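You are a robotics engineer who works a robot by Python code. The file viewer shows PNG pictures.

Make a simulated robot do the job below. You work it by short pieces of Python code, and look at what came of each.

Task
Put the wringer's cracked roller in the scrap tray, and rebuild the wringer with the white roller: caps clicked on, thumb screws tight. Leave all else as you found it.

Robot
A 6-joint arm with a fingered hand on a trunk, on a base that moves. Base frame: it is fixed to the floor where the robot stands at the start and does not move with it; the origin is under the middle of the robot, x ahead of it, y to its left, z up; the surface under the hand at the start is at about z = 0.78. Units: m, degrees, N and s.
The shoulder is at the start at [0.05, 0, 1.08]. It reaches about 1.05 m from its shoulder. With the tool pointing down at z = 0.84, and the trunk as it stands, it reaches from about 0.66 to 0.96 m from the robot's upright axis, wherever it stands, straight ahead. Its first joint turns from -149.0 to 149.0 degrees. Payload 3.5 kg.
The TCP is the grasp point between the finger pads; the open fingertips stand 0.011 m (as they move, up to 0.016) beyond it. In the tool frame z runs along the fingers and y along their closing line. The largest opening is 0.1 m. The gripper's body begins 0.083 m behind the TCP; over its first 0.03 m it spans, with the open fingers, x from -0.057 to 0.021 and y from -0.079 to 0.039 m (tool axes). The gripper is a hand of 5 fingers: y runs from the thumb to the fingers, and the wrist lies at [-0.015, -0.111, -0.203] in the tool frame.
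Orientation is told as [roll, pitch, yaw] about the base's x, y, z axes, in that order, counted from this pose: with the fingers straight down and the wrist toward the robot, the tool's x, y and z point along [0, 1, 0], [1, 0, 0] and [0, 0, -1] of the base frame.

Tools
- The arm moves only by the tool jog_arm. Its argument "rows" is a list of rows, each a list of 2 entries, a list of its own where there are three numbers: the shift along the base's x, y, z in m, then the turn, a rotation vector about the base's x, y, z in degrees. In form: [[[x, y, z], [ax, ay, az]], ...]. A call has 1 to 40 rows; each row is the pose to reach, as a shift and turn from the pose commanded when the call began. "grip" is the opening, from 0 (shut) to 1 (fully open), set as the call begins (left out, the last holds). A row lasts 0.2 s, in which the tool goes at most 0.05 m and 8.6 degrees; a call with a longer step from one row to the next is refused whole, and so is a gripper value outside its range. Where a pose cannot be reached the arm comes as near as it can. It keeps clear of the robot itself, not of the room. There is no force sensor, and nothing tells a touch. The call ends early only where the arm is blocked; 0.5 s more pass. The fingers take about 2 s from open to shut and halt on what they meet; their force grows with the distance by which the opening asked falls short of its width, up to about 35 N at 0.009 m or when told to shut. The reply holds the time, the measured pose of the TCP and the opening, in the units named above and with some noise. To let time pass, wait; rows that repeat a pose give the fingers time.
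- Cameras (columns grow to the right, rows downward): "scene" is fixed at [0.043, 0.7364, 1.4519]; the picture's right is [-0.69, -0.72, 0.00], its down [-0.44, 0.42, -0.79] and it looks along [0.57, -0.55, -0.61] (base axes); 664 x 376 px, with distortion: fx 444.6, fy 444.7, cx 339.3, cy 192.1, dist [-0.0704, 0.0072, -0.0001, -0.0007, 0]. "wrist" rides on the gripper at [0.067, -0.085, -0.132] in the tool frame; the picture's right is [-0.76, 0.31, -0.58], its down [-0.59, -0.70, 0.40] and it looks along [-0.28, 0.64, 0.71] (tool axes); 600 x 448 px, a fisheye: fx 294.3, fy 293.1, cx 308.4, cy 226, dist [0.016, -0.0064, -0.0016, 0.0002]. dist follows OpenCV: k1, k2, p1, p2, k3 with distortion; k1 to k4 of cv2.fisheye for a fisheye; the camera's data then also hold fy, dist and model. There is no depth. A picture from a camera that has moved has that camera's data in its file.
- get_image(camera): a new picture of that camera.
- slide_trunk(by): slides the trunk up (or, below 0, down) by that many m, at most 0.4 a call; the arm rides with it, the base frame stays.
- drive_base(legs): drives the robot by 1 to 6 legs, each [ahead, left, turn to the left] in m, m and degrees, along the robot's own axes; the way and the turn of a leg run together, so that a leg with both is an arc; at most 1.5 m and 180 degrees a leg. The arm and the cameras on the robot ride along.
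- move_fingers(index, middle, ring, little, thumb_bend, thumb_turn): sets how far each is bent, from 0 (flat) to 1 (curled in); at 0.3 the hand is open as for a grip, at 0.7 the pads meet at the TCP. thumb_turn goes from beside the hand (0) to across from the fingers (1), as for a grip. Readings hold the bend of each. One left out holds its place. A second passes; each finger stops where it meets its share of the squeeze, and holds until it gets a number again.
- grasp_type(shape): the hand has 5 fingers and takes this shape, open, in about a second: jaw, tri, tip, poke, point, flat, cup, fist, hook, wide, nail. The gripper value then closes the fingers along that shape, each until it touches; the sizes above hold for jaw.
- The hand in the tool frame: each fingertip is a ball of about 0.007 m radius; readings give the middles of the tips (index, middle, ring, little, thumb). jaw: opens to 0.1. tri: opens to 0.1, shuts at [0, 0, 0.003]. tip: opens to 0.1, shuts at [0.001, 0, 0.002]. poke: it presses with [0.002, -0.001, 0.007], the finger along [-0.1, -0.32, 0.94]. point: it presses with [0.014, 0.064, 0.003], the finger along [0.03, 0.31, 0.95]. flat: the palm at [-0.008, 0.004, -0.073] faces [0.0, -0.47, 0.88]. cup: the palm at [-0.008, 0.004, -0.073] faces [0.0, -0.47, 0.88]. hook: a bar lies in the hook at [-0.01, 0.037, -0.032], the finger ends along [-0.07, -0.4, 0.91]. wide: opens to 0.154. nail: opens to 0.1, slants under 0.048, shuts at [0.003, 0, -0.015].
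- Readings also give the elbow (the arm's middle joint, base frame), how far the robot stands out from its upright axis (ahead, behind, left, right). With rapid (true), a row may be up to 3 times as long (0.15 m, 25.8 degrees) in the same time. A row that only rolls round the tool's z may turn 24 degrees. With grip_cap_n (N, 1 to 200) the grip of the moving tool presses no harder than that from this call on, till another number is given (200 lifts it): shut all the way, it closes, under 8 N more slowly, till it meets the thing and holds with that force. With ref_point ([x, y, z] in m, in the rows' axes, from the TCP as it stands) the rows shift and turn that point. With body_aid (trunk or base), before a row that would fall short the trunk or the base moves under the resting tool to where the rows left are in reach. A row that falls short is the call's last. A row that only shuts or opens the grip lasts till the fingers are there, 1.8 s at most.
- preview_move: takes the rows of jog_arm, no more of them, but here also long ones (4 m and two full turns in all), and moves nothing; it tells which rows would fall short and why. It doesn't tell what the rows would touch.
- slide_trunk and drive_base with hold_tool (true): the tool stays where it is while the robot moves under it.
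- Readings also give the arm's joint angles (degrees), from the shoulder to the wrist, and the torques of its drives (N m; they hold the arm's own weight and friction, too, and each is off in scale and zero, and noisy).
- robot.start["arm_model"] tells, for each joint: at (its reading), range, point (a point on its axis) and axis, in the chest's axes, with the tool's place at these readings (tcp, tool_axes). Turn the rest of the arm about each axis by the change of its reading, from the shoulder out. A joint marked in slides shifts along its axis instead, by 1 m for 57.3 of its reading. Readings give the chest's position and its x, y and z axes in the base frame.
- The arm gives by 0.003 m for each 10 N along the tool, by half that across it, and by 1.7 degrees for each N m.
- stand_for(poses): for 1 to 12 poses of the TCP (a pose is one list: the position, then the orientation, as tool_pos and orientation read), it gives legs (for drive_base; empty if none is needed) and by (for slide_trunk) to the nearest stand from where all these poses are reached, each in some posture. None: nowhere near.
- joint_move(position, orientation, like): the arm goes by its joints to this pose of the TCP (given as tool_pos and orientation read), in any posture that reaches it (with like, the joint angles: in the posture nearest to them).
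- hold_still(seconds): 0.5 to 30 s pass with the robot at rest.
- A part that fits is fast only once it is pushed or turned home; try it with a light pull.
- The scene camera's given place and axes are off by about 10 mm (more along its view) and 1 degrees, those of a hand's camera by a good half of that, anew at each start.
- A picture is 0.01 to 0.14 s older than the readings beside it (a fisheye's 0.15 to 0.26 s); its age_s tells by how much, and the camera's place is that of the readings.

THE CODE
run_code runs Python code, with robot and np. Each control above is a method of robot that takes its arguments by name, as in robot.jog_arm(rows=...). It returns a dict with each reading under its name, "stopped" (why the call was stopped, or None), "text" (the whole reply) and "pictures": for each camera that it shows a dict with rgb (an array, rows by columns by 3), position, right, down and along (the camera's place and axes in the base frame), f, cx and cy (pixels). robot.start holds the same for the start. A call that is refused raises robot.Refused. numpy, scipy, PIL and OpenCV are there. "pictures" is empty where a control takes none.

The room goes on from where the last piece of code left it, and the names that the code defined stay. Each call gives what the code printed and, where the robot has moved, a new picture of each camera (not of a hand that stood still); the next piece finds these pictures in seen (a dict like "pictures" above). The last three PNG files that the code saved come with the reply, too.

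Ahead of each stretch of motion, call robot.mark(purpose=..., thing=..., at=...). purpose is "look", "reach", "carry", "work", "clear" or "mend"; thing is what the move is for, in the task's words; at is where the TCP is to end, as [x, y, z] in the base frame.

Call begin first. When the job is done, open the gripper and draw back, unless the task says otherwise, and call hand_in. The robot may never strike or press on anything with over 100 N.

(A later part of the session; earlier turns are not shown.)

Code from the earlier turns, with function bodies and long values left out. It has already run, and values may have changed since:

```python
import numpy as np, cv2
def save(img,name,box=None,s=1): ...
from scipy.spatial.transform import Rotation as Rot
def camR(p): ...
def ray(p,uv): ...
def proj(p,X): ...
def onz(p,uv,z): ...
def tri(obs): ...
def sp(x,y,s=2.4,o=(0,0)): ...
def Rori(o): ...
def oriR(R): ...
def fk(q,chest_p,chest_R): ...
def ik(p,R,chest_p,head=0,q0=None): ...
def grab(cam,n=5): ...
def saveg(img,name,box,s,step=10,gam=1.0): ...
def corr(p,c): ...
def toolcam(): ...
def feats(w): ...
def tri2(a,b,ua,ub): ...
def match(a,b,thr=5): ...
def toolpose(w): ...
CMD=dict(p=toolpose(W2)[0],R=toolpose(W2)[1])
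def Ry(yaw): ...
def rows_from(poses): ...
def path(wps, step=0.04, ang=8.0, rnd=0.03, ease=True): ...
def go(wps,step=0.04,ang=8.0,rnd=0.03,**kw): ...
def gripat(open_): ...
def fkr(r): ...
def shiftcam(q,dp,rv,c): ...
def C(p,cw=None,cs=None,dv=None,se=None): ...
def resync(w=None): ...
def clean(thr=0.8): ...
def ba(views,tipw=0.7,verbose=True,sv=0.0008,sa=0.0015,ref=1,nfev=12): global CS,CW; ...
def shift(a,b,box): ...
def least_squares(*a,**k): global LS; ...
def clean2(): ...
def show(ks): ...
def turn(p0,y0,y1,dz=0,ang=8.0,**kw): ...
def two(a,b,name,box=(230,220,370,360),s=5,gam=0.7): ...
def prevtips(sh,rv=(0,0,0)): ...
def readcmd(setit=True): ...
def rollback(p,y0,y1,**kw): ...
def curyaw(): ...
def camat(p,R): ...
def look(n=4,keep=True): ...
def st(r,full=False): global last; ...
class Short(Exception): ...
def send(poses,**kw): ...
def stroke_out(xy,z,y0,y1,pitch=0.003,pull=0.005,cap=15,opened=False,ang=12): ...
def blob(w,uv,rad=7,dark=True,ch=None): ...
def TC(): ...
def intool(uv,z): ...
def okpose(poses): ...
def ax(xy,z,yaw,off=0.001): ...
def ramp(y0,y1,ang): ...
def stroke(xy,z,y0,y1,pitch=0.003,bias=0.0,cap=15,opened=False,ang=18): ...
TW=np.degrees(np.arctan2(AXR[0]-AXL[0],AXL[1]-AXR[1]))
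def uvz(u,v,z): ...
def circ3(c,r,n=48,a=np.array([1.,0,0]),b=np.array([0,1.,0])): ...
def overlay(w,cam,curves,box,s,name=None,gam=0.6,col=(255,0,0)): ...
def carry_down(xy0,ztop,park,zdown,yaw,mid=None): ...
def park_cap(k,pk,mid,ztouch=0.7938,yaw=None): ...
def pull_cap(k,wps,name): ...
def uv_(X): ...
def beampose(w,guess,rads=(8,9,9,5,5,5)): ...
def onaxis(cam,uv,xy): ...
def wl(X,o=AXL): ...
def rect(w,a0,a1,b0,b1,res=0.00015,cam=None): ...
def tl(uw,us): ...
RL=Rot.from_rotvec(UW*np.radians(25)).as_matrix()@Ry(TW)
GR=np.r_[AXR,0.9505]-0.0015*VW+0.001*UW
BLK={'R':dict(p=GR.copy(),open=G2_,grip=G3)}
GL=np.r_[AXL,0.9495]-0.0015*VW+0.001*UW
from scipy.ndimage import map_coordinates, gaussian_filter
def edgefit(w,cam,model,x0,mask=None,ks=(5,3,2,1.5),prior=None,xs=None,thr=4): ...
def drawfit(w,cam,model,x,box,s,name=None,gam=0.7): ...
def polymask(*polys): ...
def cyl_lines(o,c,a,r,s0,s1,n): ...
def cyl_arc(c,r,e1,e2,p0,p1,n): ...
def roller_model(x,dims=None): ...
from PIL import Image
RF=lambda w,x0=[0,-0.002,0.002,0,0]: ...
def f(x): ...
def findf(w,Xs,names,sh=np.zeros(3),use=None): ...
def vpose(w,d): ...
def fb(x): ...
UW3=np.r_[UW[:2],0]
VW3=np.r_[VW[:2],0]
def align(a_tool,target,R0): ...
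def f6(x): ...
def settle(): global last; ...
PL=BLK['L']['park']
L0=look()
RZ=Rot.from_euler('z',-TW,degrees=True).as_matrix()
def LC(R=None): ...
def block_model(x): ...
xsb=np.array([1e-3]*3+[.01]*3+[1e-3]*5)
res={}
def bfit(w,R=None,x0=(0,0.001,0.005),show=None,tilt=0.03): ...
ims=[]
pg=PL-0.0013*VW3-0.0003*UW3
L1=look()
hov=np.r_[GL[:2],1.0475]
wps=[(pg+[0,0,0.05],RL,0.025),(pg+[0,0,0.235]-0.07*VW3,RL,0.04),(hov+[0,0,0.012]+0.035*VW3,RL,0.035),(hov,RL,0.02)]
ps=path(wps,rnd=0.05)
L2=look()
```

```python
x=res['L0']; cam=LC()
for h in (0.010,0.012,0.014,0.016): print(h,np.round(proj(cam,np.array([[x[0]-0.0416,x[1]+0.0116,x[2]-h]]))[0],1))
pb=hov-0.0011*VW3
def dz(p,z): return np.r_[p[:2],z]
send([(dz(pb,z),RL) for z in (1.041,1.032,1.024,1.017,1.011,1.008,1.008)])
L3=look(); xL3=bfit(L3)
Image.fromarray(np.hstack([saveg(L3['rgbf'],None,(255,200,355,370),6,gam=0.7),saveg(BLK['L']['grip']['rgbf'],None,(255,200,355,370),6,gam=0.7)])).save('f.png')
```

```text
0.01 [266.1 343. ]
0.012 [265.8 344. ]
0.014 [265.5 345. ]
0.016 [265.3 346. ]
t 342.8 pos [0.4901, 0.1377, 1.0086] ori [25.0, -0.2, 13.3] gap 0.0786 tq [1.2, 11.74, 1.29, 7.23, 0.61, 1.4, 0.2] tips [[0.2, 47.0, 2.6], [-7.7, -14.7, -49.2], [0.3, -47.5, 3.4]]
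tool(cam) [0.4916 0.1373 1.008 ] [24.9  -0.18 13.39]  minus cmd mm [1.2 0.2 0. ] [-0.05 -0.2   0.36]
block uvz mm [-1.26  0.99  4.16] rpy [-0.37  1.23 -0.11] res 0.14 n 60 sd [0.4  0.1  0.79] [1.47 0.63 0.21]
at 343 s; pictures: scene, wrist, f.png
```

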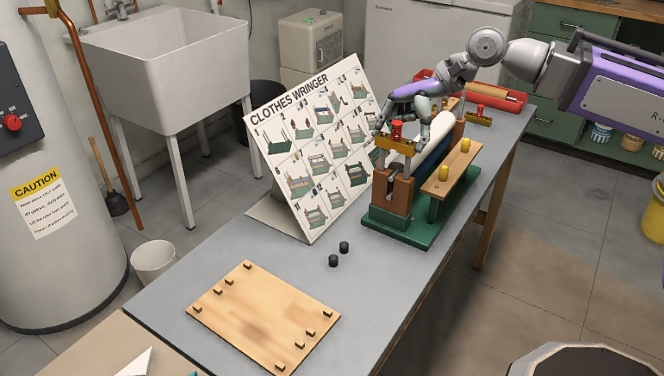

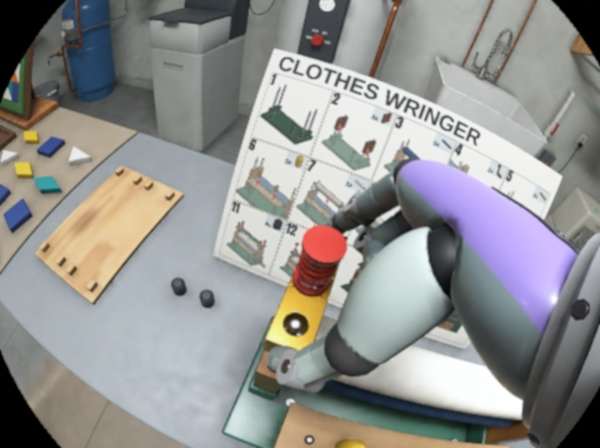

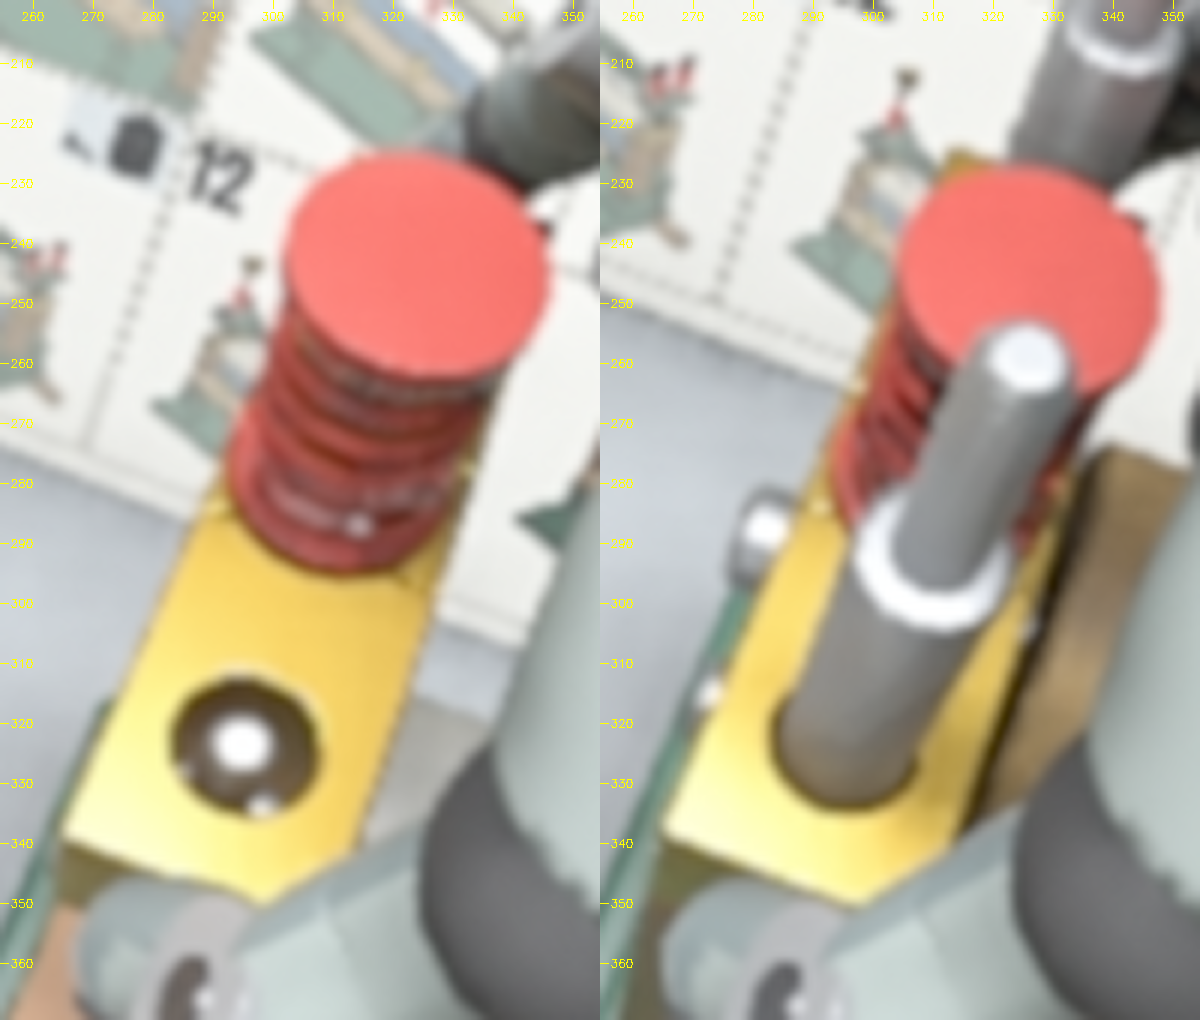

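```python
cam=LC()
g=res['Lgrip']; hole=np.array([g[0]-0.028,g[1],0])
tipg=blob(BLK['L']['grip'],(325.5,258.5),8)[0]
def on_vertical(cam,uv,xy):
    d=ray(cam,np.array(uv,float)); o=cam['position']; t=(np.array(xy[:2])-o[:2])@d[:2]/(d[:2]@d[:2]); X=o+t*d; return X
print('tip in seated view',tipg,on_vertical(cam,tipg,hole)*1000, 'shoulder',on_vertical(cam,(310,292),hole)*1000)
tip=blob(L3,(294.6,323.3),7)[0]; print(tip)
for z in (0.002,0.004,0.006,0.008,0.0095): print(z,np.round((onz(cam,tip,z)-np.array([xL3[0]-0.028,xL3[1],0]))*1000,2))
for h in (0.018,0.020,0.022,0.024): x=res['L0']; print(h,np.round(proj(cam,np.array([[x[0]-0.0416,x[1]+0.0116,x[2]-h]]))[0],1))
# the board screw as a fixed point
for nm,w,q in (('grip',BLK['L']['grip'],None),('up',BLK['L']['up'],(303.5,435.5)),('L2',L2,(305,438.5)),('L3',L3,(309,439))):
    if q is not None: print(nm,uv_(onz(camat(w['cp'],w['cR']),blob(w,q,3)[0],0.90)))
```

```text
tip in seated view [325.6542 259.4066] [-29.4387   1.4184  68.8833] shoulder [-29.4331   1.4884  43.7196]
[294.8348 323.6784]
0.002 [1.19 0.32 2.  ]
0.004 [0.39 0.39 4.  ]
0.006 [-0.4   0.46  6.  ]
0.008 [-1.2   0.53  8.  ]
0.0095 [-1.8   0.58  9.5 ]
0.018 [265.  346.9]
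0.02 [264.8 347.8]
0.022 [264.5 348.7]
0.024 [264.3 349.5]
up [ 0.4312 -0.0298  0.9   ]
L2 [ 0.4288 -0.032   0.9   ]
L3 [ 0.4281 -0.0288  0.9   ]
at 343 s; pictures: none, as the robot has not moved
```

```python
pb=pb-0.0015*UW3+0.0005*VW3
send([(dz(pb,z),RL) for z in (1.009,1.008,1.006,1.003,1.000,1.000)])
L4=look(); xL4=bfit(L4)
Image.fromarray(np.hstack([saveg(w['rgbf'],None,(255,200,355,370),6,gam=0.7) for w in (L3,L4)])).save('f.png')
```

```text
t 344.8 pos [0.489, 0.1383, 1.0004] ori [24.9, -0.2, 13.2] gap 0.0784 tq [-0.07, 12.06, 0.68, 2.72, 0.79, 0.77, 0.08] tips [[0.2, 47.0, 2.6], [-7.7, -14.7, -49.2], [-1.0, -47.7, 2.4]]
tool(cam) [0.4889 0.1379 0.9997] [24.8  -0.24 13.21]  minus cmd mm [ 0.   0.7 -0.3] [-0.14 -0.28  0.17]
block uvz mm [-1.16  0.91  4.28] rpy [-0.28  0.79 -0.08] res 0.18 n 58 sd [0.35 0.1  0.7 ] [1.51 0.56 0.2 ]
at 345 s; pictures: scene, wrist, f.png
```

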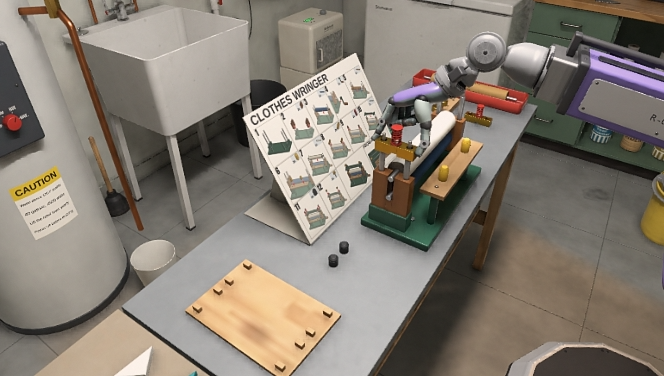

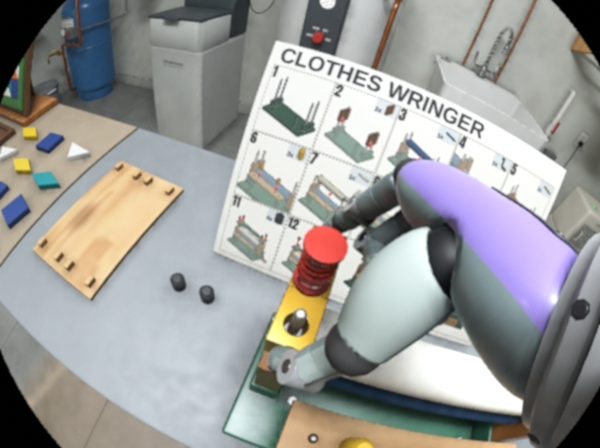

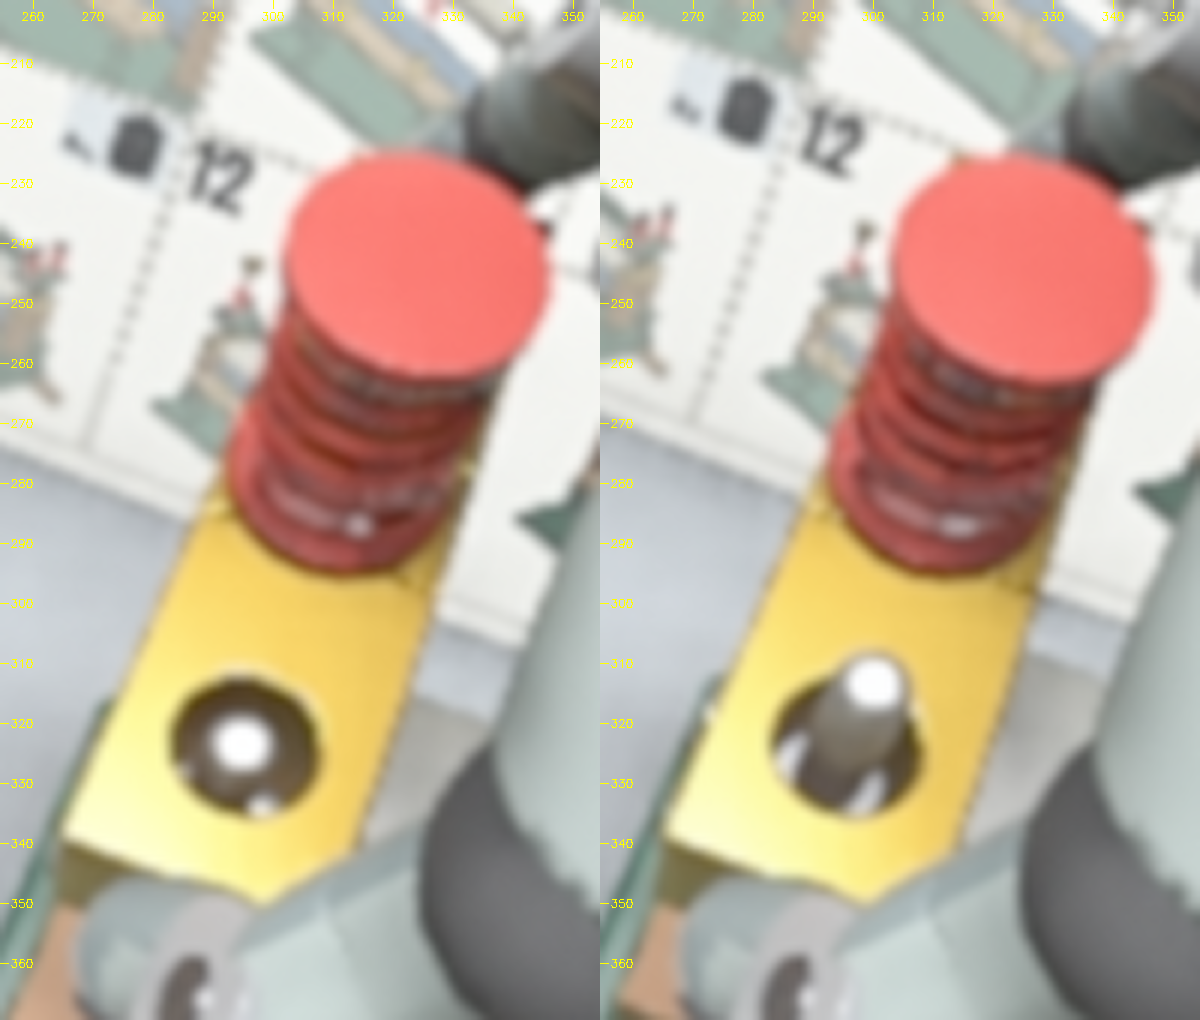

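```python
pb=pb+0.0004*UW3
send([(dz(pb,z),RL) for z in (0.995,0.985,0.974,0.964,0.956,0.952,0.950,0.950)])
L5=look(); xL5=bfit(L5)
Image.fromarray(np.hstack([saveg(w['rgbf'],None,(245,160,365,400),4,gam=0.7) for w in (BLK['L']['grip'],L5)])).save('f.png')
```

```text
t 346.5 pos [0.4893, 0.1371, 0.9514] ori [24.9, -0.1, 13.2] gap 0.0784 tq [-0.09, 11.99, 0.89, 0.27, 0.66, 0.87, 0.18] tips [[0.3, 47.0, 2.1], [-7.7, -14.7, -49.2], [0.7, -45.7, 3.3]]
tool(cam) [0.489  0.1374 0.9502] [24.92 -0.15 13.22]  minus cmd mm [-0.3  0.1  0.2] [-0.05 -0.17  0.19]
block uvz mm [-1.56  1.41  5.44] rpy [-2.58  1.72 -0.12] res 0.12 n 53 sd [0.34 0.1  0.68] [2.13 0.55 0.19]
at 347 s; pictures: scene, wrist, f.png
```

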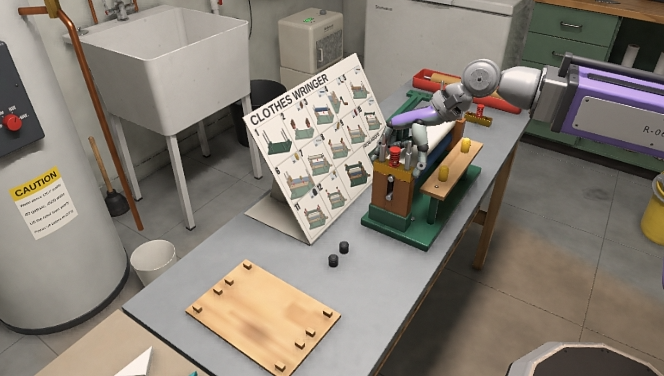

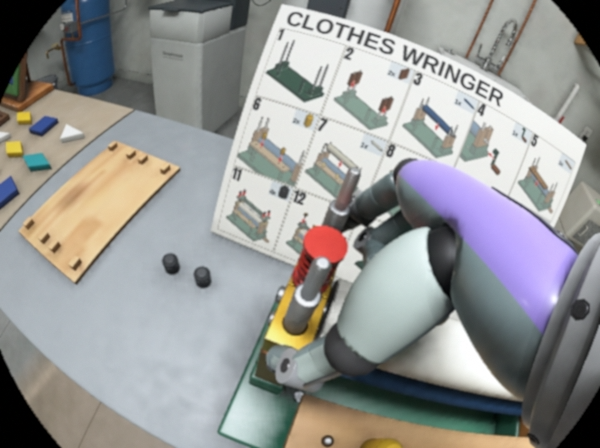

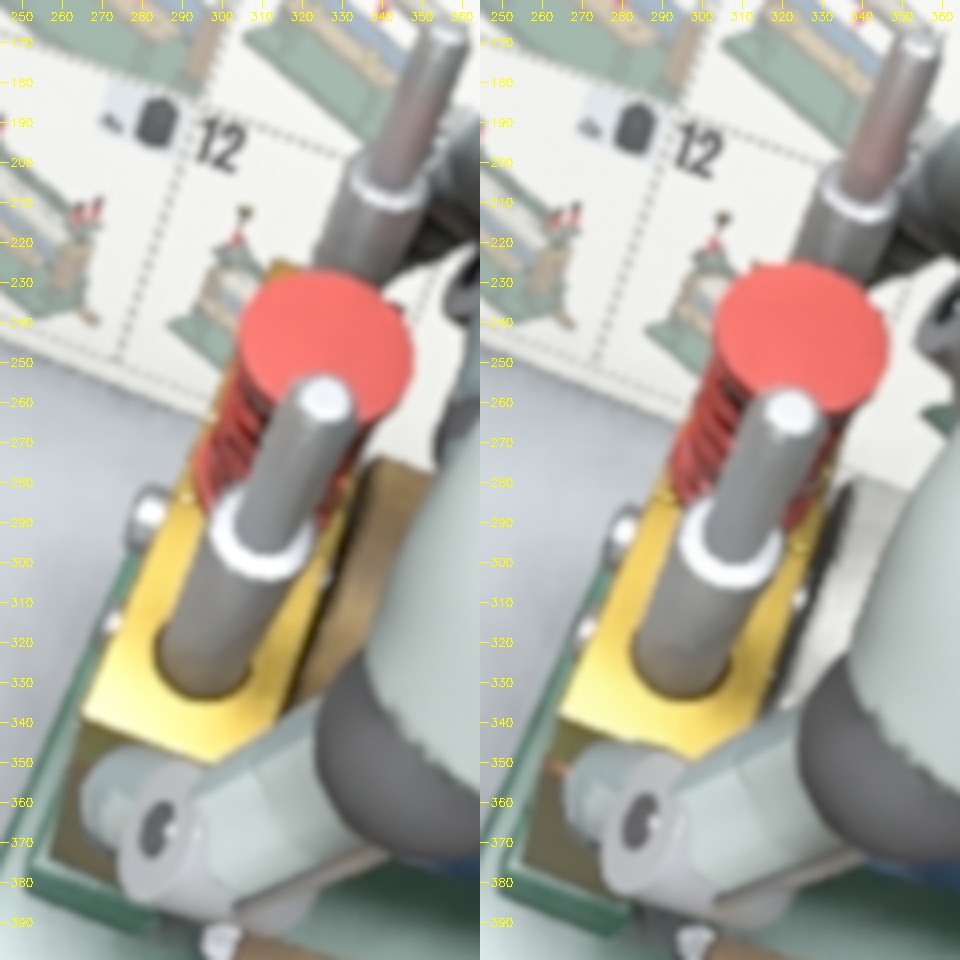

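```python
robot.mark(purpose='clear',thing='left bearing block',at=list(dz(pb,1.05)))
send([(dz(pb,0.949),RL)])
send([(dz(pb,0.949),RL)],grip=1.0)
L6=look(); xL6=bfit(L6)
Image.fromarray(np.hstack([saveg(w['rgbf'],None,(245,160,365,400),4,gam=0.7) for w in (BLK['L']['open'],L6)])).save('f.png')
for k in ('I5','I6','I7','I8'):
    w=globals()[k]; print(k,uv_(w['cp']),np.round(oriR(w['cR']),1),w.get('stand'),w['r']['robot x, y, heading'])
print(last['robot x, y, heading'])
```

```text
t 347.0 pos [0.4892, 0.1375, 0.951] ori [24.9, -0.2, 13.2] gap 0.0789 tq [0.73, 10.1, 0.9, 1.35, 0.71, 0.8, 0.19] tips [[0.3, 47.0, 2.1], [-7.7, -14.7, -49.2], [0.2, -46.5, 3.0]]
t 348.7 pos [0.4896, 0.1363, 0.9509] ori [24.9, -0.1, 13.2] gap 0.1 tq [0.23, 9.98, 1.04, 2.26, 0.53, 0.71, 0.21] tips [[1.8, 55.9, -1.0], [-8.9, -12.5, -33.0], [-0.2, -58.2, 3.3]]
tool(cam) [0.4886 0.138  0.9494] [24.87 -0.08 13.28]  minus cmd mm [-0.7  0.7  0.4] [-0.11 -0.1   0.25]
block uvz mm [-1.47  1.09  4.73] rpy [-0.46  1.07 -0.29] res 0.08 n 54 sd [0.32 0.1  0.67] [1.46 0.53 0.19]
I5 [ 0.5065 -0.1298  1.0765] [ 0.  0. 13.] 2 [-0.0927, -0.2603, 13.2]
I6 [ 0.588 -0.744  0.875] [  0.   0. -77.] 2 [-0.0927, -0.2601, 13.2]
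I7 [ 0.591 -0.748  0.811] [  0.   0. -77.] 2 [-0.0927, -0.2601, 13.2]
I8 [ 0.591 -0.748  0.811] [  0.   0. -77.] 2 [-0.0927, -0.2601, 13.2]
[-0.1072, -0.1845, 13.4]
at 349 s; pictures: scene, wrist, f.png
```

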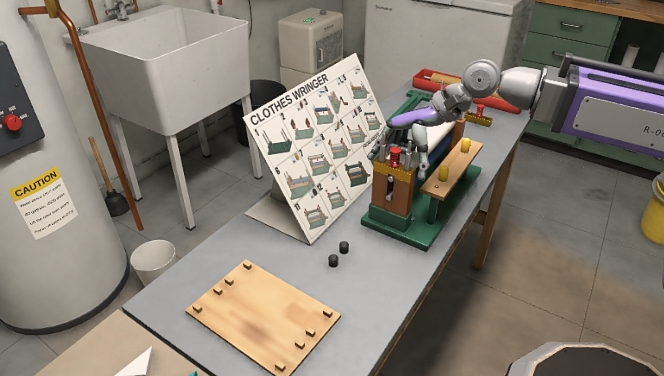

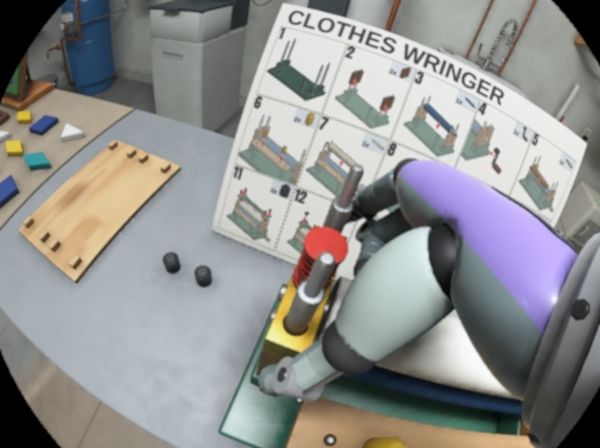

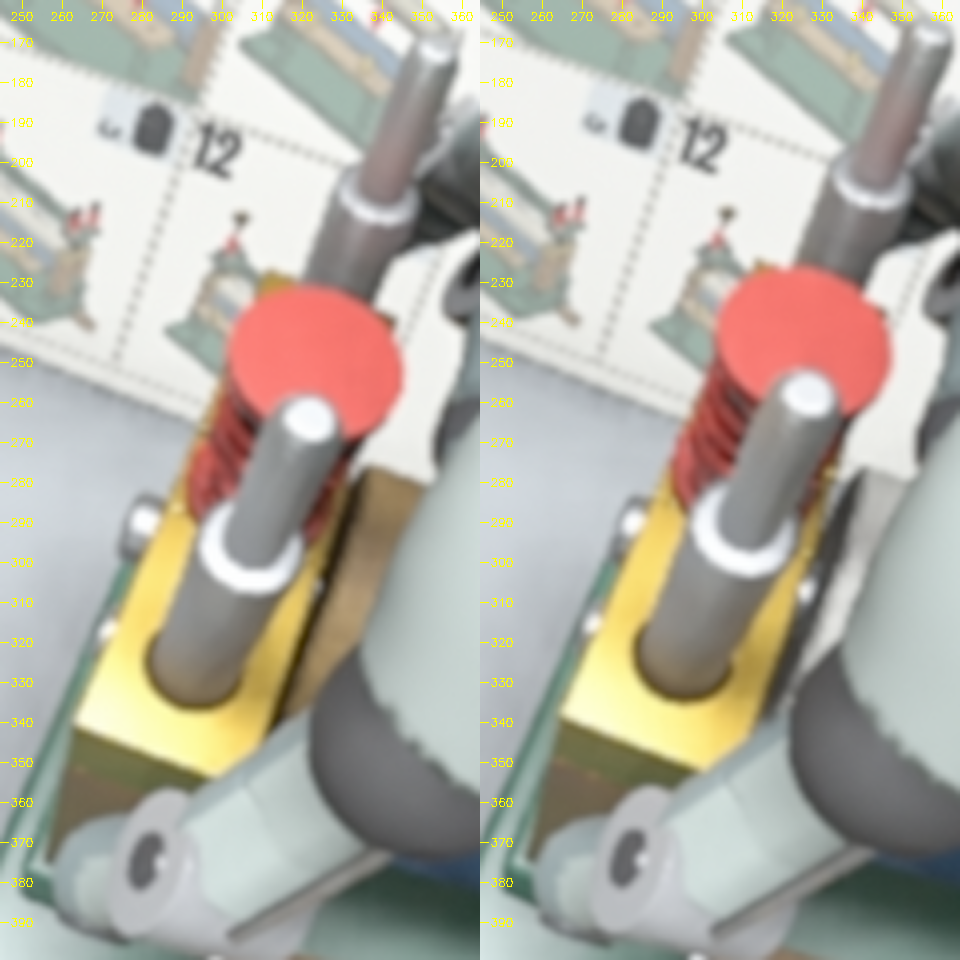

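```python
PR=BLK['R']['park']; xr=res['Rrel']
pg=PR+(xr[0]+0.0010)*UW3+(xr[1]-0.0013)*VW3-0.0008*VW3+[0,0,-0.001]
go([(dz(pb,1.045),RL,0.03)])
robot.mark(purpose='reach',thing='right bearing block',at=list(pg))
wps=[(dz(pb,1.068)-0.04*VW3,RL,0.04),(uvz(0.505,-0.34,1.068),RL,0.048),(pg+[0,0,0.17]+0.02*VW3,RL,0.048),(pg+[0,0,0.07],RL,0.04),(pg,RL,0.02)]
ps=path(wps,rnd=0.06); print([uv_(p).tolist() for p,R in ps]); print(okpose(ps))
send(ps+[ps[-1]])
R0=look(); xR0=bfit(R0); Image.fromarray(bfit.im).save('f.png')
```

```text
t 350.7 pos [0.4898, 0.1371, 1.0458] ori [24.9, -0.1, 13.2] gap 0.1 tq [0.27, 10.28, 0.92, 7.41, 0.56, 0.62, 0.06] tips [[1.8, 55.9, -1.0], [-8.9, -12.5, -33.0], [-0.2, -58.2, 3.3]]
[[0.5077, 0.0013, 1.0549], [0.5073, -0.0374, 1.0679], [0.507, -0.0848, 1.068], [0.5066, -0.1322, 1.068], [0.5062, -0.1797, 1.068], [0.5059, -0.2271, 1.068], [0.5055, -0.2746, 1.068], [0.505, -0.3213, 1.0649], [0.504, -0.3664, 1.054], [0.5027, -0.4098, 1.0357], [0.5013, -0.4528, 1.0158], [0.5, -0.4959, 0.996], [0.4987, -0.5359, 0.9737], [0.498, -0.5583, 0.943], [0.4979, -0.5678, 0.9057], [0.4978, -0.5738, 0.8675], [0.4978, -0.5751, 0.8479], [0.4978, -0.5752, 0.8282], [0.4978, -0.5752, 0.8084], [0.4978, -0.5752, 0.7985]]
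(True, 'every row is in reach')
t 356.1 pos [0.6207, -0.4434, 0.7996] ori [24.9, -0.1, 13.2] gap 0.1 tq [0.31, 14.57, 1.31, -7.47, 0.98, -0.17, 0.01] tips [[1.8, 55.9, -1.0], [-8.9, -12.5, -33.0], [-0.2, -58.2, 3.3]]
tool(cam) [ 0.6215 -0.4423  0.7982] [25.   -0.14 13.27]  minus cmd mm [ 2.4 -0.2 -0.3] [ 0.03 -0.14  0.24]
block uvz mm [-3.45  1.72  4.74] rpy [ 0.33  0.63 -0.68] res 0.1 n 64 sd [0.31 0.07 0.66] [1.37 0.53 0.16]
at 356 s; pictures: scene, wrist, f.png
```

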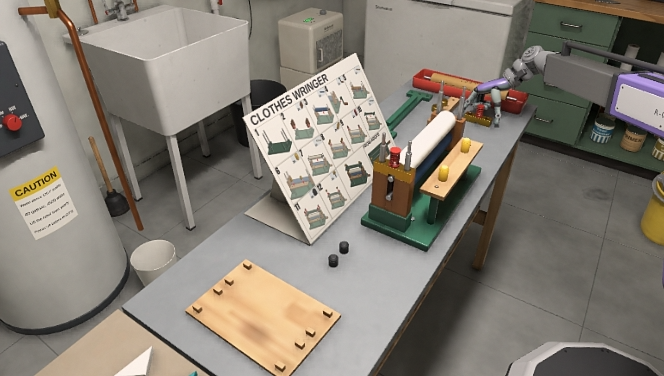

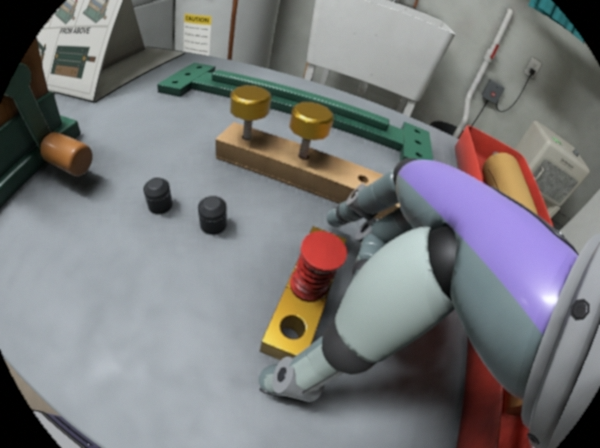

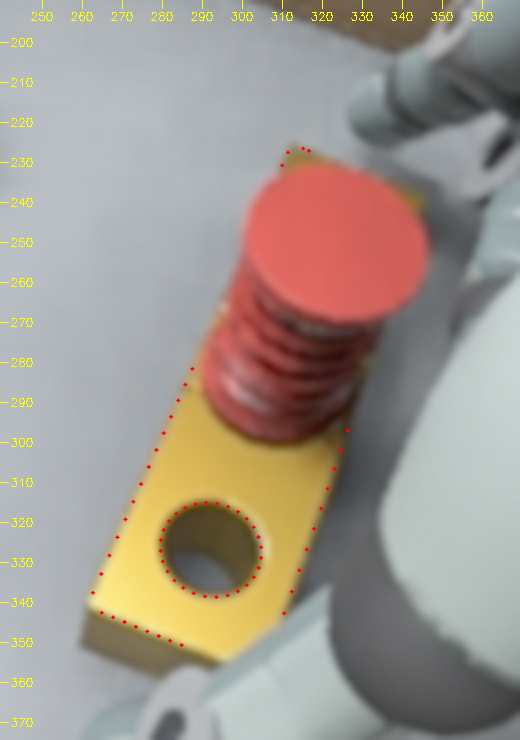

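```python
for nm in ('open','grip','mid'):
    print(nm,end=' '); res['R'+nm]=bfit(BLK['R'][nm])
RLg=Rot.from_euler('z',-0.5,degrees=True).as_matrix()@RL
pg=pg-0.002*UW3+0.0004*VW3+[0,0,-0.0005]
send([(pg,RLg)]*2,grip=0.0,grip_cap_n=16)
send([(pg,RLg)],grip=0.0)
R1=look(); xR1=bfit(R1,RL); Image.fromarray(bfit.im).save('f.png')
```

```text
open block uvz mm [-3.64  2.85  5.56] rpy [ 1.   -1.24  0.65] res 0.1 n 53 sd [0.37 0.14 1.  ] [1.95 2.19 0.29]
grip block uvz mm [-3.57  2.82  6.36] rpy [-0.17  2.26  0.8 ] res 0.11 n 53 sd [0.36 0.1  0.77] [1.36 0.55 0.21]
mid block uvz mm [-3.05  2.33  3.22] rpy [ 0.13 -0.75 -0.05] res 0.12 n 52 sd [0.39 0.1  1.13] [1.52 1.79 0.22]
t 357.0 pos [0.6192, -0.4415, 0.7991] ori [24.9, -0.2, 12.7] gap 0.0907 tq [1.06, 13.87, 0.86, -7.44, 0.91, -0.28, 0.1] tips [[-0.6, 49.5, 1.4], [-8.9, -12.5, -33.0], [0.2, -48.8, 2.8]]
t 357.8 pos [0.6189, -0.4417, 0.7994] ori [24.9, -0.2, 12.7] gap 0.0853 tq [0.4, 14.15, 0.78, -7.12, 1.0, -0.09, 0.18] tips [[-0.2, 48.0, 2.1], [-8.9, -15.4, -38.9], [0.7, -45.8, 2.9]]
Traceback (most recent call last):
  File "code112", line 7, in <module>
    R1=look(); xR1=bfit(R1,RL); Image.fromarray(bfit.im).save('f.png')
  File "code29", line 8, in look
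    w=_look(n,keep); w['cp'],w['cR']=CMD['p'].copy(),CMD['R'].copy(); w['stand']=CUR; return w
  File "code10", line 52, in look
    Rt=Rori(last['orientation']); MOUNT.append((Rt.T@(w['position']-np.array(last['tool_pos'])),Rt.T@camR(w)))
  File "code4", line 4, in Rori
    def Rori(o): return Rot.from_euler('xyz',o,degrees=True).as_matrix()@R0
                        ~~~~~~~~~~~~~~~~~~~~~~~~~~~~~~~~~~~~~~~~~~~~~~~~^~~
ValueError: matmul: Input operand 1 does not have enough dimensions (has 0, gufunc core with signature (n?,k),(k,m?)->(n?,m?) requires 1)
at 358 s; pictures: scene, wrist
```

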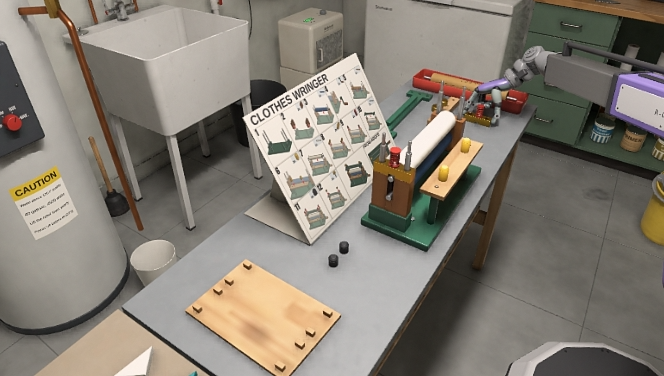

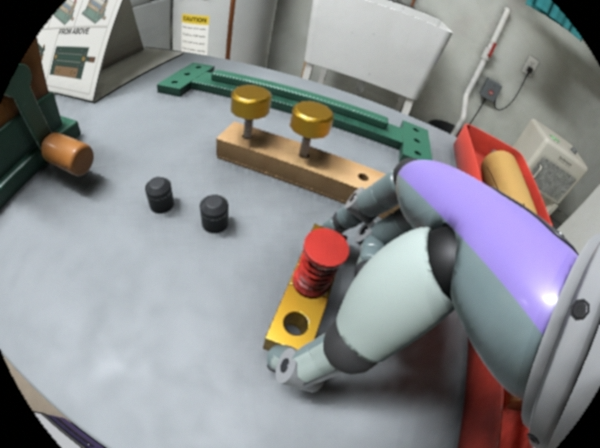

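```python
V_R0=R0; R0=np.array([[0,1,0],[1,0,0],[0,0,-1.]]).T
print(np.round(oriR(RL),2),np.round(oriR(Ry(13)),2))
import types
usedg=set()
for k,v in list(globals().items()):
    if isinstance(v,types.FunctionType) and v.__globals__ is globals():
        def allnames(c):
            s=set(c.co_names)
            for q in c.co_consts:
                if isinstance(q,types.CodeType): s|=allnames(q)
            return s
        usedg|={n for n in allnames(v.__code__) if n in globals()}
print(sorted(usedg))
V_R1=look(); xR1=bfit(V_R1,RL); Image.fromarray(bfit.im).save('f.png')
```

```text
[25.    0.   13.03] [ 0.  0. 13.]
['AM', 'BH', 'BL', 'C', 'CAP', 'CMD', 'CS', 'CUR', 'CW', 'HM', 'Image', 'KNOWN', 'LC', 'LS', 'MOUNT', 'MP', 'MR', 'P1', 'PAIRS', 'PT', 'R0', 'RL', 'RZ', 'Rori', 'Rot', 'Ry', 'SC', 'SE', 'SPTS', 'Short', 'TC', 'TIPS', 'TL', 'TR', 'TW', 'U', 'UW', 'V', 'VERB', 'VIEWS', 'VW', 'W2', 'X', 'XP', 'Xa', 'Xs', 'Z', '_look', '_ls', 'ast', 'ax', 'bfit', 'blob', 'block_model', 'c0', 'camR', 'camat', 'cb', 'cm', 'corr', 'curyaw', 'cv2', 'cyl_arc', 'cyl_lines', 'drawfit', 'edgefit', 'feats', 'fk', 'gaussian_filter', 'grab', 'handmask', 'im', 'last', 'least_squares', 'look', 'map_coordinates', 'np', 'obs', 'okpose', 'onz', 'oriR', 'path', 'prevtips', 'proj', 'r_', 'ramp', 'ray', 're', 'robot', 'rollback', 'roller_model', 'rows_from', 'save', 'saveg', 'send', 'shiftcam', 'sift', 'st', 'toolcam', 'toolpose', 'tri', 'tri2', 'two', 'ub', 'use', 'uvs', 'views', 'vn', 'vpose', 'x', 'xs_', 'xsb']
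tool(cam) [ 0.6198 -0.4423  0.7998] [24.91 -0.24 12.74]  minus cmd mm [ 2.7 -0.2  1.8] [-0.04 -0.26  0.21]
block uvz mm [-0.76  1.05  4.29] rpy [ 0.52  0.66 -0.31] res 0.12 n 63 sd [0.35 0.08 0.69] [1.52 0.53 0.16]
at 358 s; pictures: f.png
```

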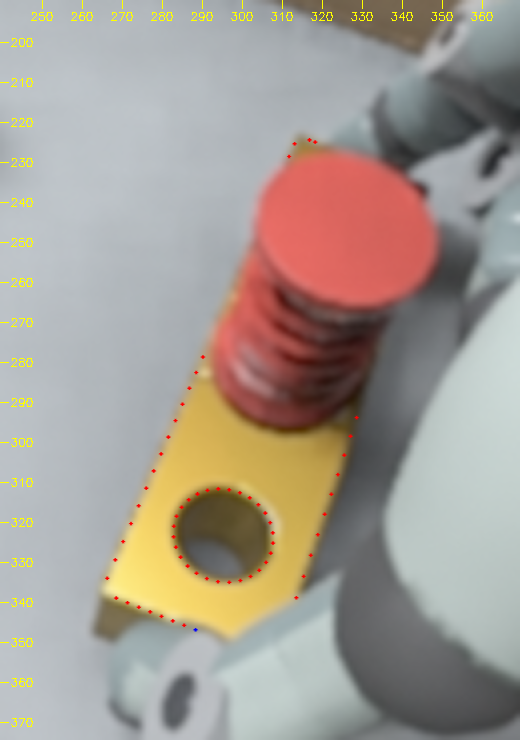

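```python
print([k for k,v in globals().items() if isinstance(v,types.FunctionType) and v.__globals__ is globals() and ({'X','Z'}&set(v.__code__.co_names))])
for k,w,a,b in (('Lgrip',BLK['L']['grip'],(325.5,258.5),(355.5,168)),('L6',L6,(326.5,257),(356,166.5)),('Rgrip',BLK['R']['grip'],(320.5,263),(352,174))):
    ta=blob(w,a,8)[0]; zt=1.0175-w['cp'][2]
    print(k,ta,np.round(onz(LC(),ta,zt)*1000,2),'abs uv',uv_(onz(camat(w['cp'],w['cR']),ta,1.0175)))
w=BLK['R']['grip']; tf=onz(camat(w['cp'],w['cR']),blob(w,(320.5,263),8)[0],1.0175)
rc=dz(tf,0)+0.028*UW3-0.0012*UW3-0.001*VW3
hov=dz(rc+0.0012*UW3-0.001*VW3,1.0475); print(hov,GR)
robot.mark(purpose='carry',thing='right bearing block',at=list(dz(hov,0.9505)))
wps=[(pg+[0,0,0.05],RLg,0.025),(pg+[0,0,0.225]+0.10*VW3,RL,0.04),(hov+[0,0,0.012]-0.035*VW3,RL,0.035),(hov,RL,0.02)]
ps=path(wps,rnd=0.05); print([uv_(p).tolist() for p,R in ps])
send(ps+[ps[-1]])
V_R2=look(); xR2=bfit(V_R2)
Image.fromarray(np.hstack([saveg(w['rgbf'],None,(160,190,400,448),3.6,gam=0.7) for w in (BLK['R']['up'],V_R2)])).save('f.png')
```

```text
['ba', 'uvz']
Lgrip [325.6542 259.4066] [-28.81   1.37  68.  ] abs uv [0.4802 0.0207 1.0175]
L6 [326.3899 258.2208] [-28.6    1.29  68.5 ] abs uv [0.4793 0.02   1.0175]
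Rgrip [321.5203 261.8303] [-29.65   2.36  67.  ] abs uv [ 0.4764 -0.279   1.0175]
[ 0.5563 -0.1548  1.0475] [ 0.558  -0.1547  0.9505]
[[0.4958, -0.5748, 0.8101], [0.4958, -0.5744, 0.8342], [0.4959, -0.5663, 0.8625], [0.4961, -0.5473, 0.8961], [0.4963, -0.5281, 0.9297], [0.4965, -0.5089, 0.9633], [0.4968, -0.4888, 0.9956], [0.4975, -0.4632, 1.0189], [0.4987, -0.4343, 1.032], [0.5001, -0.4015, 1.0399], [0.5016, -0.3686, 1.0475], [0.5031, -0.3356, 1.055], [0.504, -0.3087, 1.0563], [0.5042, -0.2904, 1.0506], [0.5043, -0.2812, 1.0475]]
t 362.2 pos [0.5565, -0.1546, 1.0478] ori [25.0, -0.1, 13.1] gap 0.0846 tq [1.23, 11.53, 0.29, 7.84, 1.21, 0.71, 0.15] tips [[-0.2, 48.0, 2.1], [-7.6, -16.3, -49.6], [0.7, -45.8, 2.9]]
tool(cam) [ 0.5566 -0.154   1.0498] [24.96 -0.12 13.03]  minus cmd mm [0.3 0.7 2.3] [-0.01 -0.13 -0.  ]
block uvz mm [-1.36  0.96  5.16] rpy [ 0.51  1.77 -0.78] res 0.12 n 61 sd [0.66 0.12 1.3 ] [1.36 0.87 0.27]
at 362 s; pictures: scene, wrist, f.png
```

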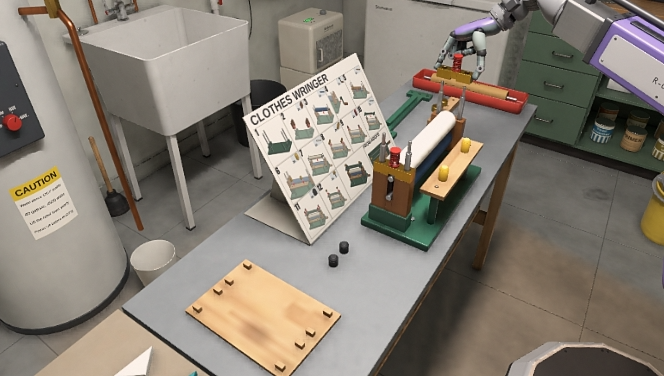

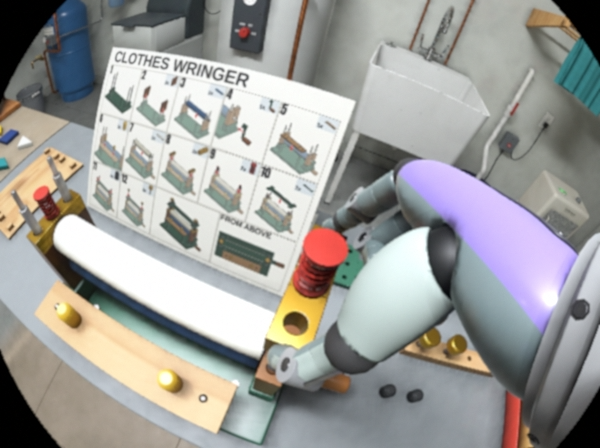

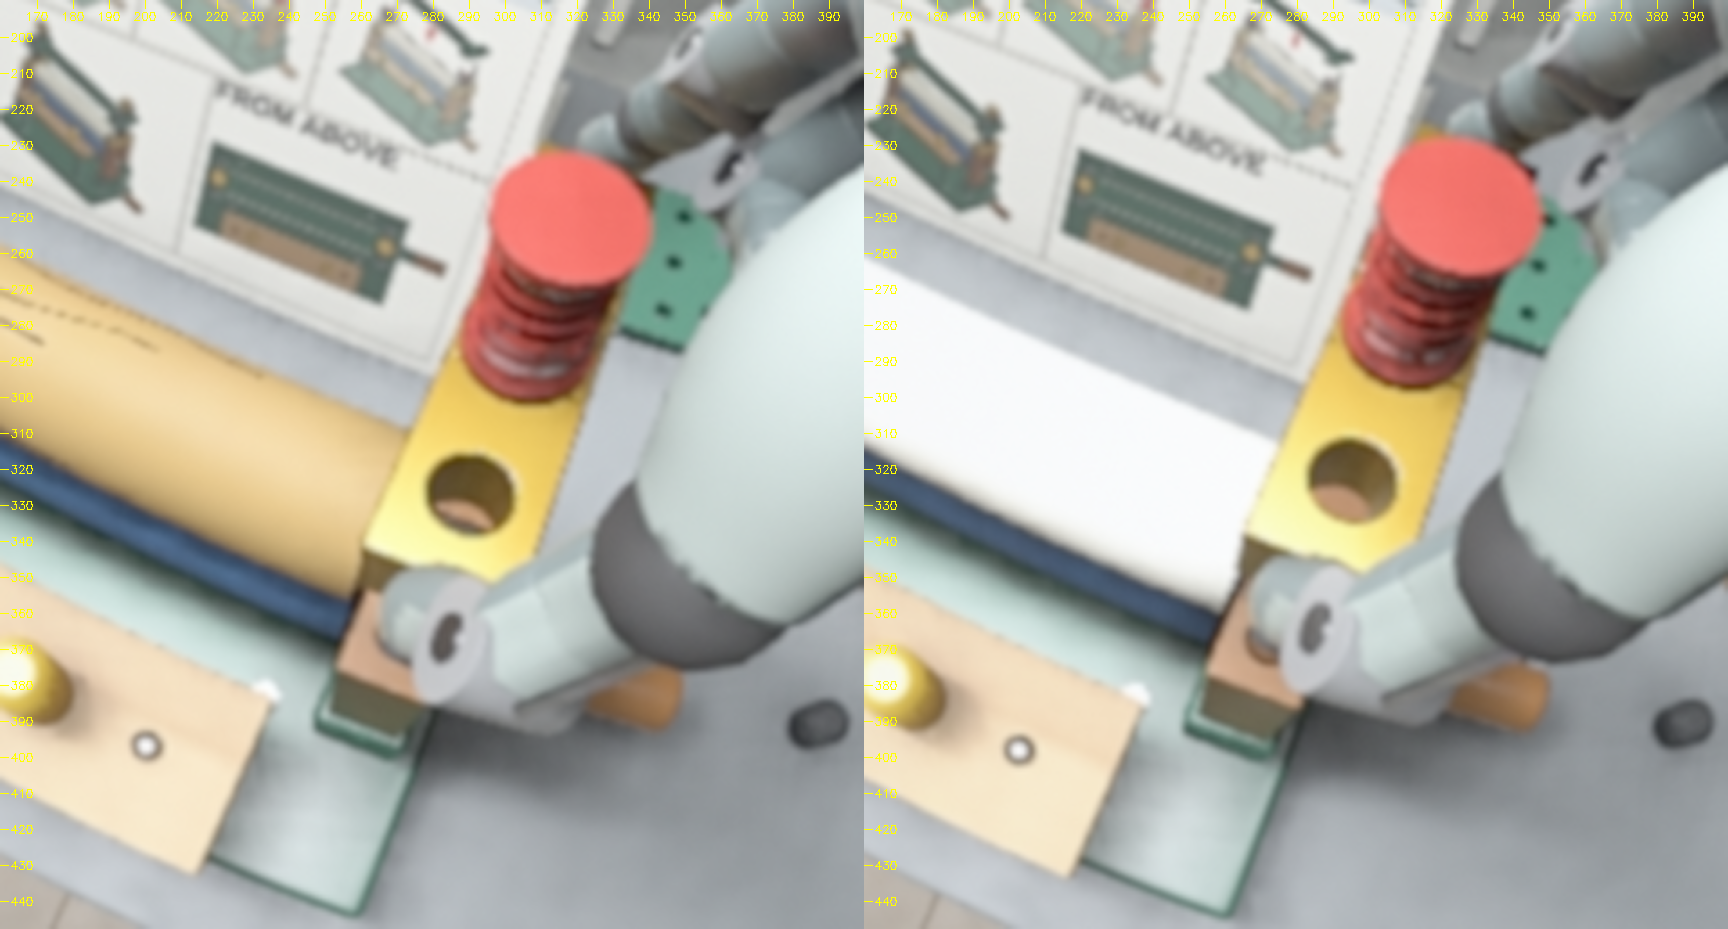

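```python
RLb=Rot.from_euler('z',0.6,degrees=True).as_matrix()@RL
pb=hov-0.0003*UW3
send([(dz(pb,z),RLb) for z in (1.041,1.032,1.024,1.017,1.012,1.009,1.009)])
V_R3=look(); xR3=bfit(V_R3,RL)
Image.fromarray(np.hstack([saveg(w['rgbf'],None,(255,200,355,370),6,gam=0.7) for w in (L3,V_R3)])).save('f.png')
G=V_R3['rgbf'].min(2)[312:335,284:307]; iy,ix=np.unravel_index(gaussian_filter(G,1.5).argmax(),G.shape)
tip=blob(V_R3,(284+ix,312+iy),7)[0]; print(tip,np.round((onz(LC(),tip,1.0175-1.009)-np.array([xR3[0]-0.028,xR3[1],0]))*1000,2))
```

```text
t 363.7 pos [0.5567, -0.1549, 1.0092] ori [25.0, 0.0, 13.7] gap 0.0842 tq [0.61, 12.34, 0.7, 6.79, 1.25, 0.73, 0.17] tips [[-1.7, 48.1, 0.9], [-7.6, -16.3, -49.6], [0.6, -45.9, 4.4]]
tool(cam) [ 0.5581 -0.1551  1.0107] [24.92 -0.07 13.75]  minus cmd mm [ 2.  -0.3  1.7] [-0.06 -0.09  0.12]
block uvz mm [-1.22  0.78  5.28] rpy [ 0.07  2.41 -2.19] res 0.15 n 61 sd [0.38 0.13 0.75] [1.34 0.56 0.29]
[294.6546 321.0781] [-0.13  1.3   8.5 ]
at 364 s; pictures: scene, wrist, f.png
```

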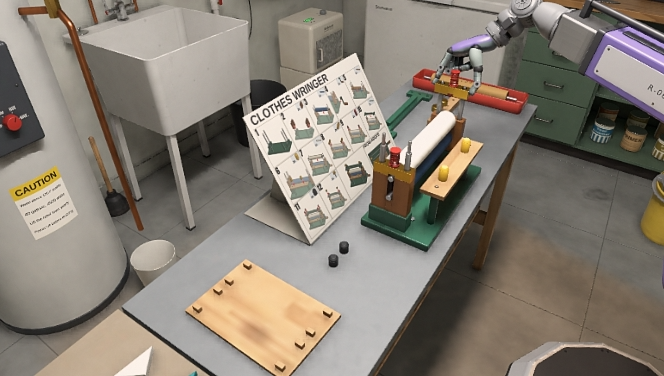

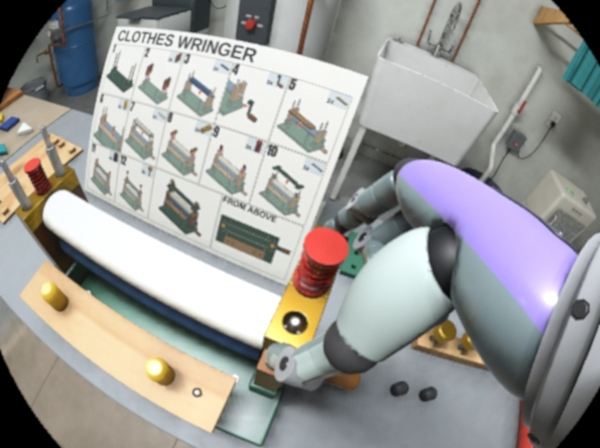

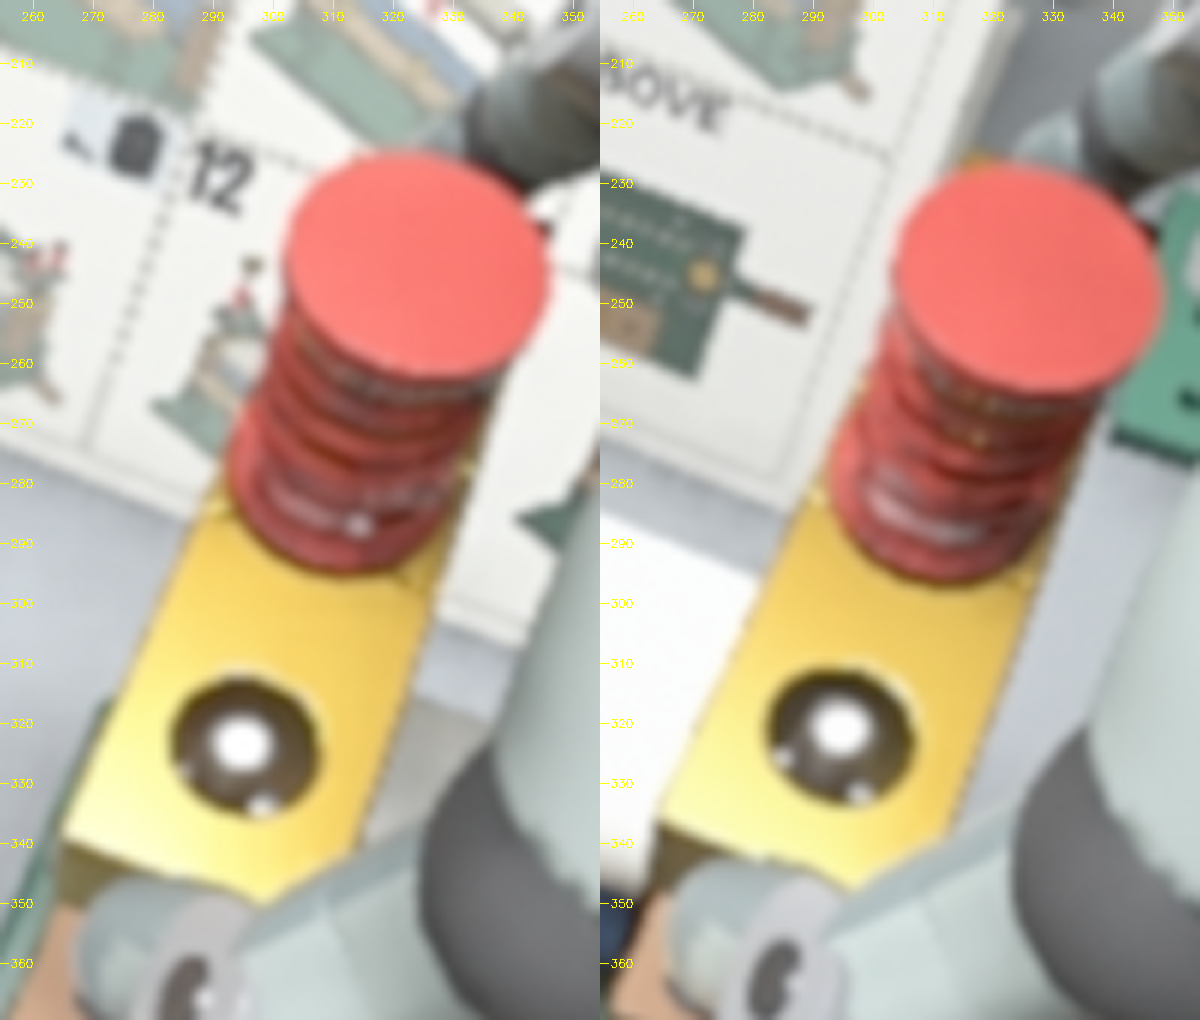

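```python
Q=Rot.from_rotvec(np.radians(1.6)*np.array([0,0,1.])+np.radians(-1.8)*VW3).as_matrix()
piv=CMD['p']+(-0.0292)*UW3+0.002*VW3+[0,0,0.0065]
pb=piv+Q@(CMD['p']-piv)-0.0004*UW3+0.0002*VW3; RLb=Q@RLb; print(pb,oriR(RLb))
send([(dz(pb,z),RLb) for z in (1.0095,1.008,1.006,1.003,1.000,1.000)])
V_R4=look(); xR4=bfit(V_R4,RL)
Image.fromarray(np.hstack([saveg(w['rgbf'],None,(255,200,355,370),6,gam=0.7) for w in (L4,V_R4)])).save('f.png')
```

```text
[ 0.5556 -0.1539  1.0099] [24.956  -1.7994 15.234 ]
t 365.0 pos [0.5554, -0.1549, 1.0014] ori [25.0, -1.8, 14.9] gap 0.0801 tq [0.19, 10.97, 0.7, 4.21, 1.17, 0.35, 0.07] tips [[1.0, 46.9, 1.6], [-7.6, -16.3, -49.6], [-0.1, -45.8, 3.2]]
tool(cam) [ 0.5556 -0.154   1.    ] [24.83 -1.89 15.16]  minus cmd mm [-0.  -0.1  0. ] [-0.1  -0.12 -0.08]
block uvz mm [-1.68  1.37  4.63] rpy [-0.4   2.59 -1.17] res 0.24 n 58 sd [0.44 0.15 0.85] [1.53 0.6  0.33]
at 365 s; pictures: scene, wrist, f.png
```

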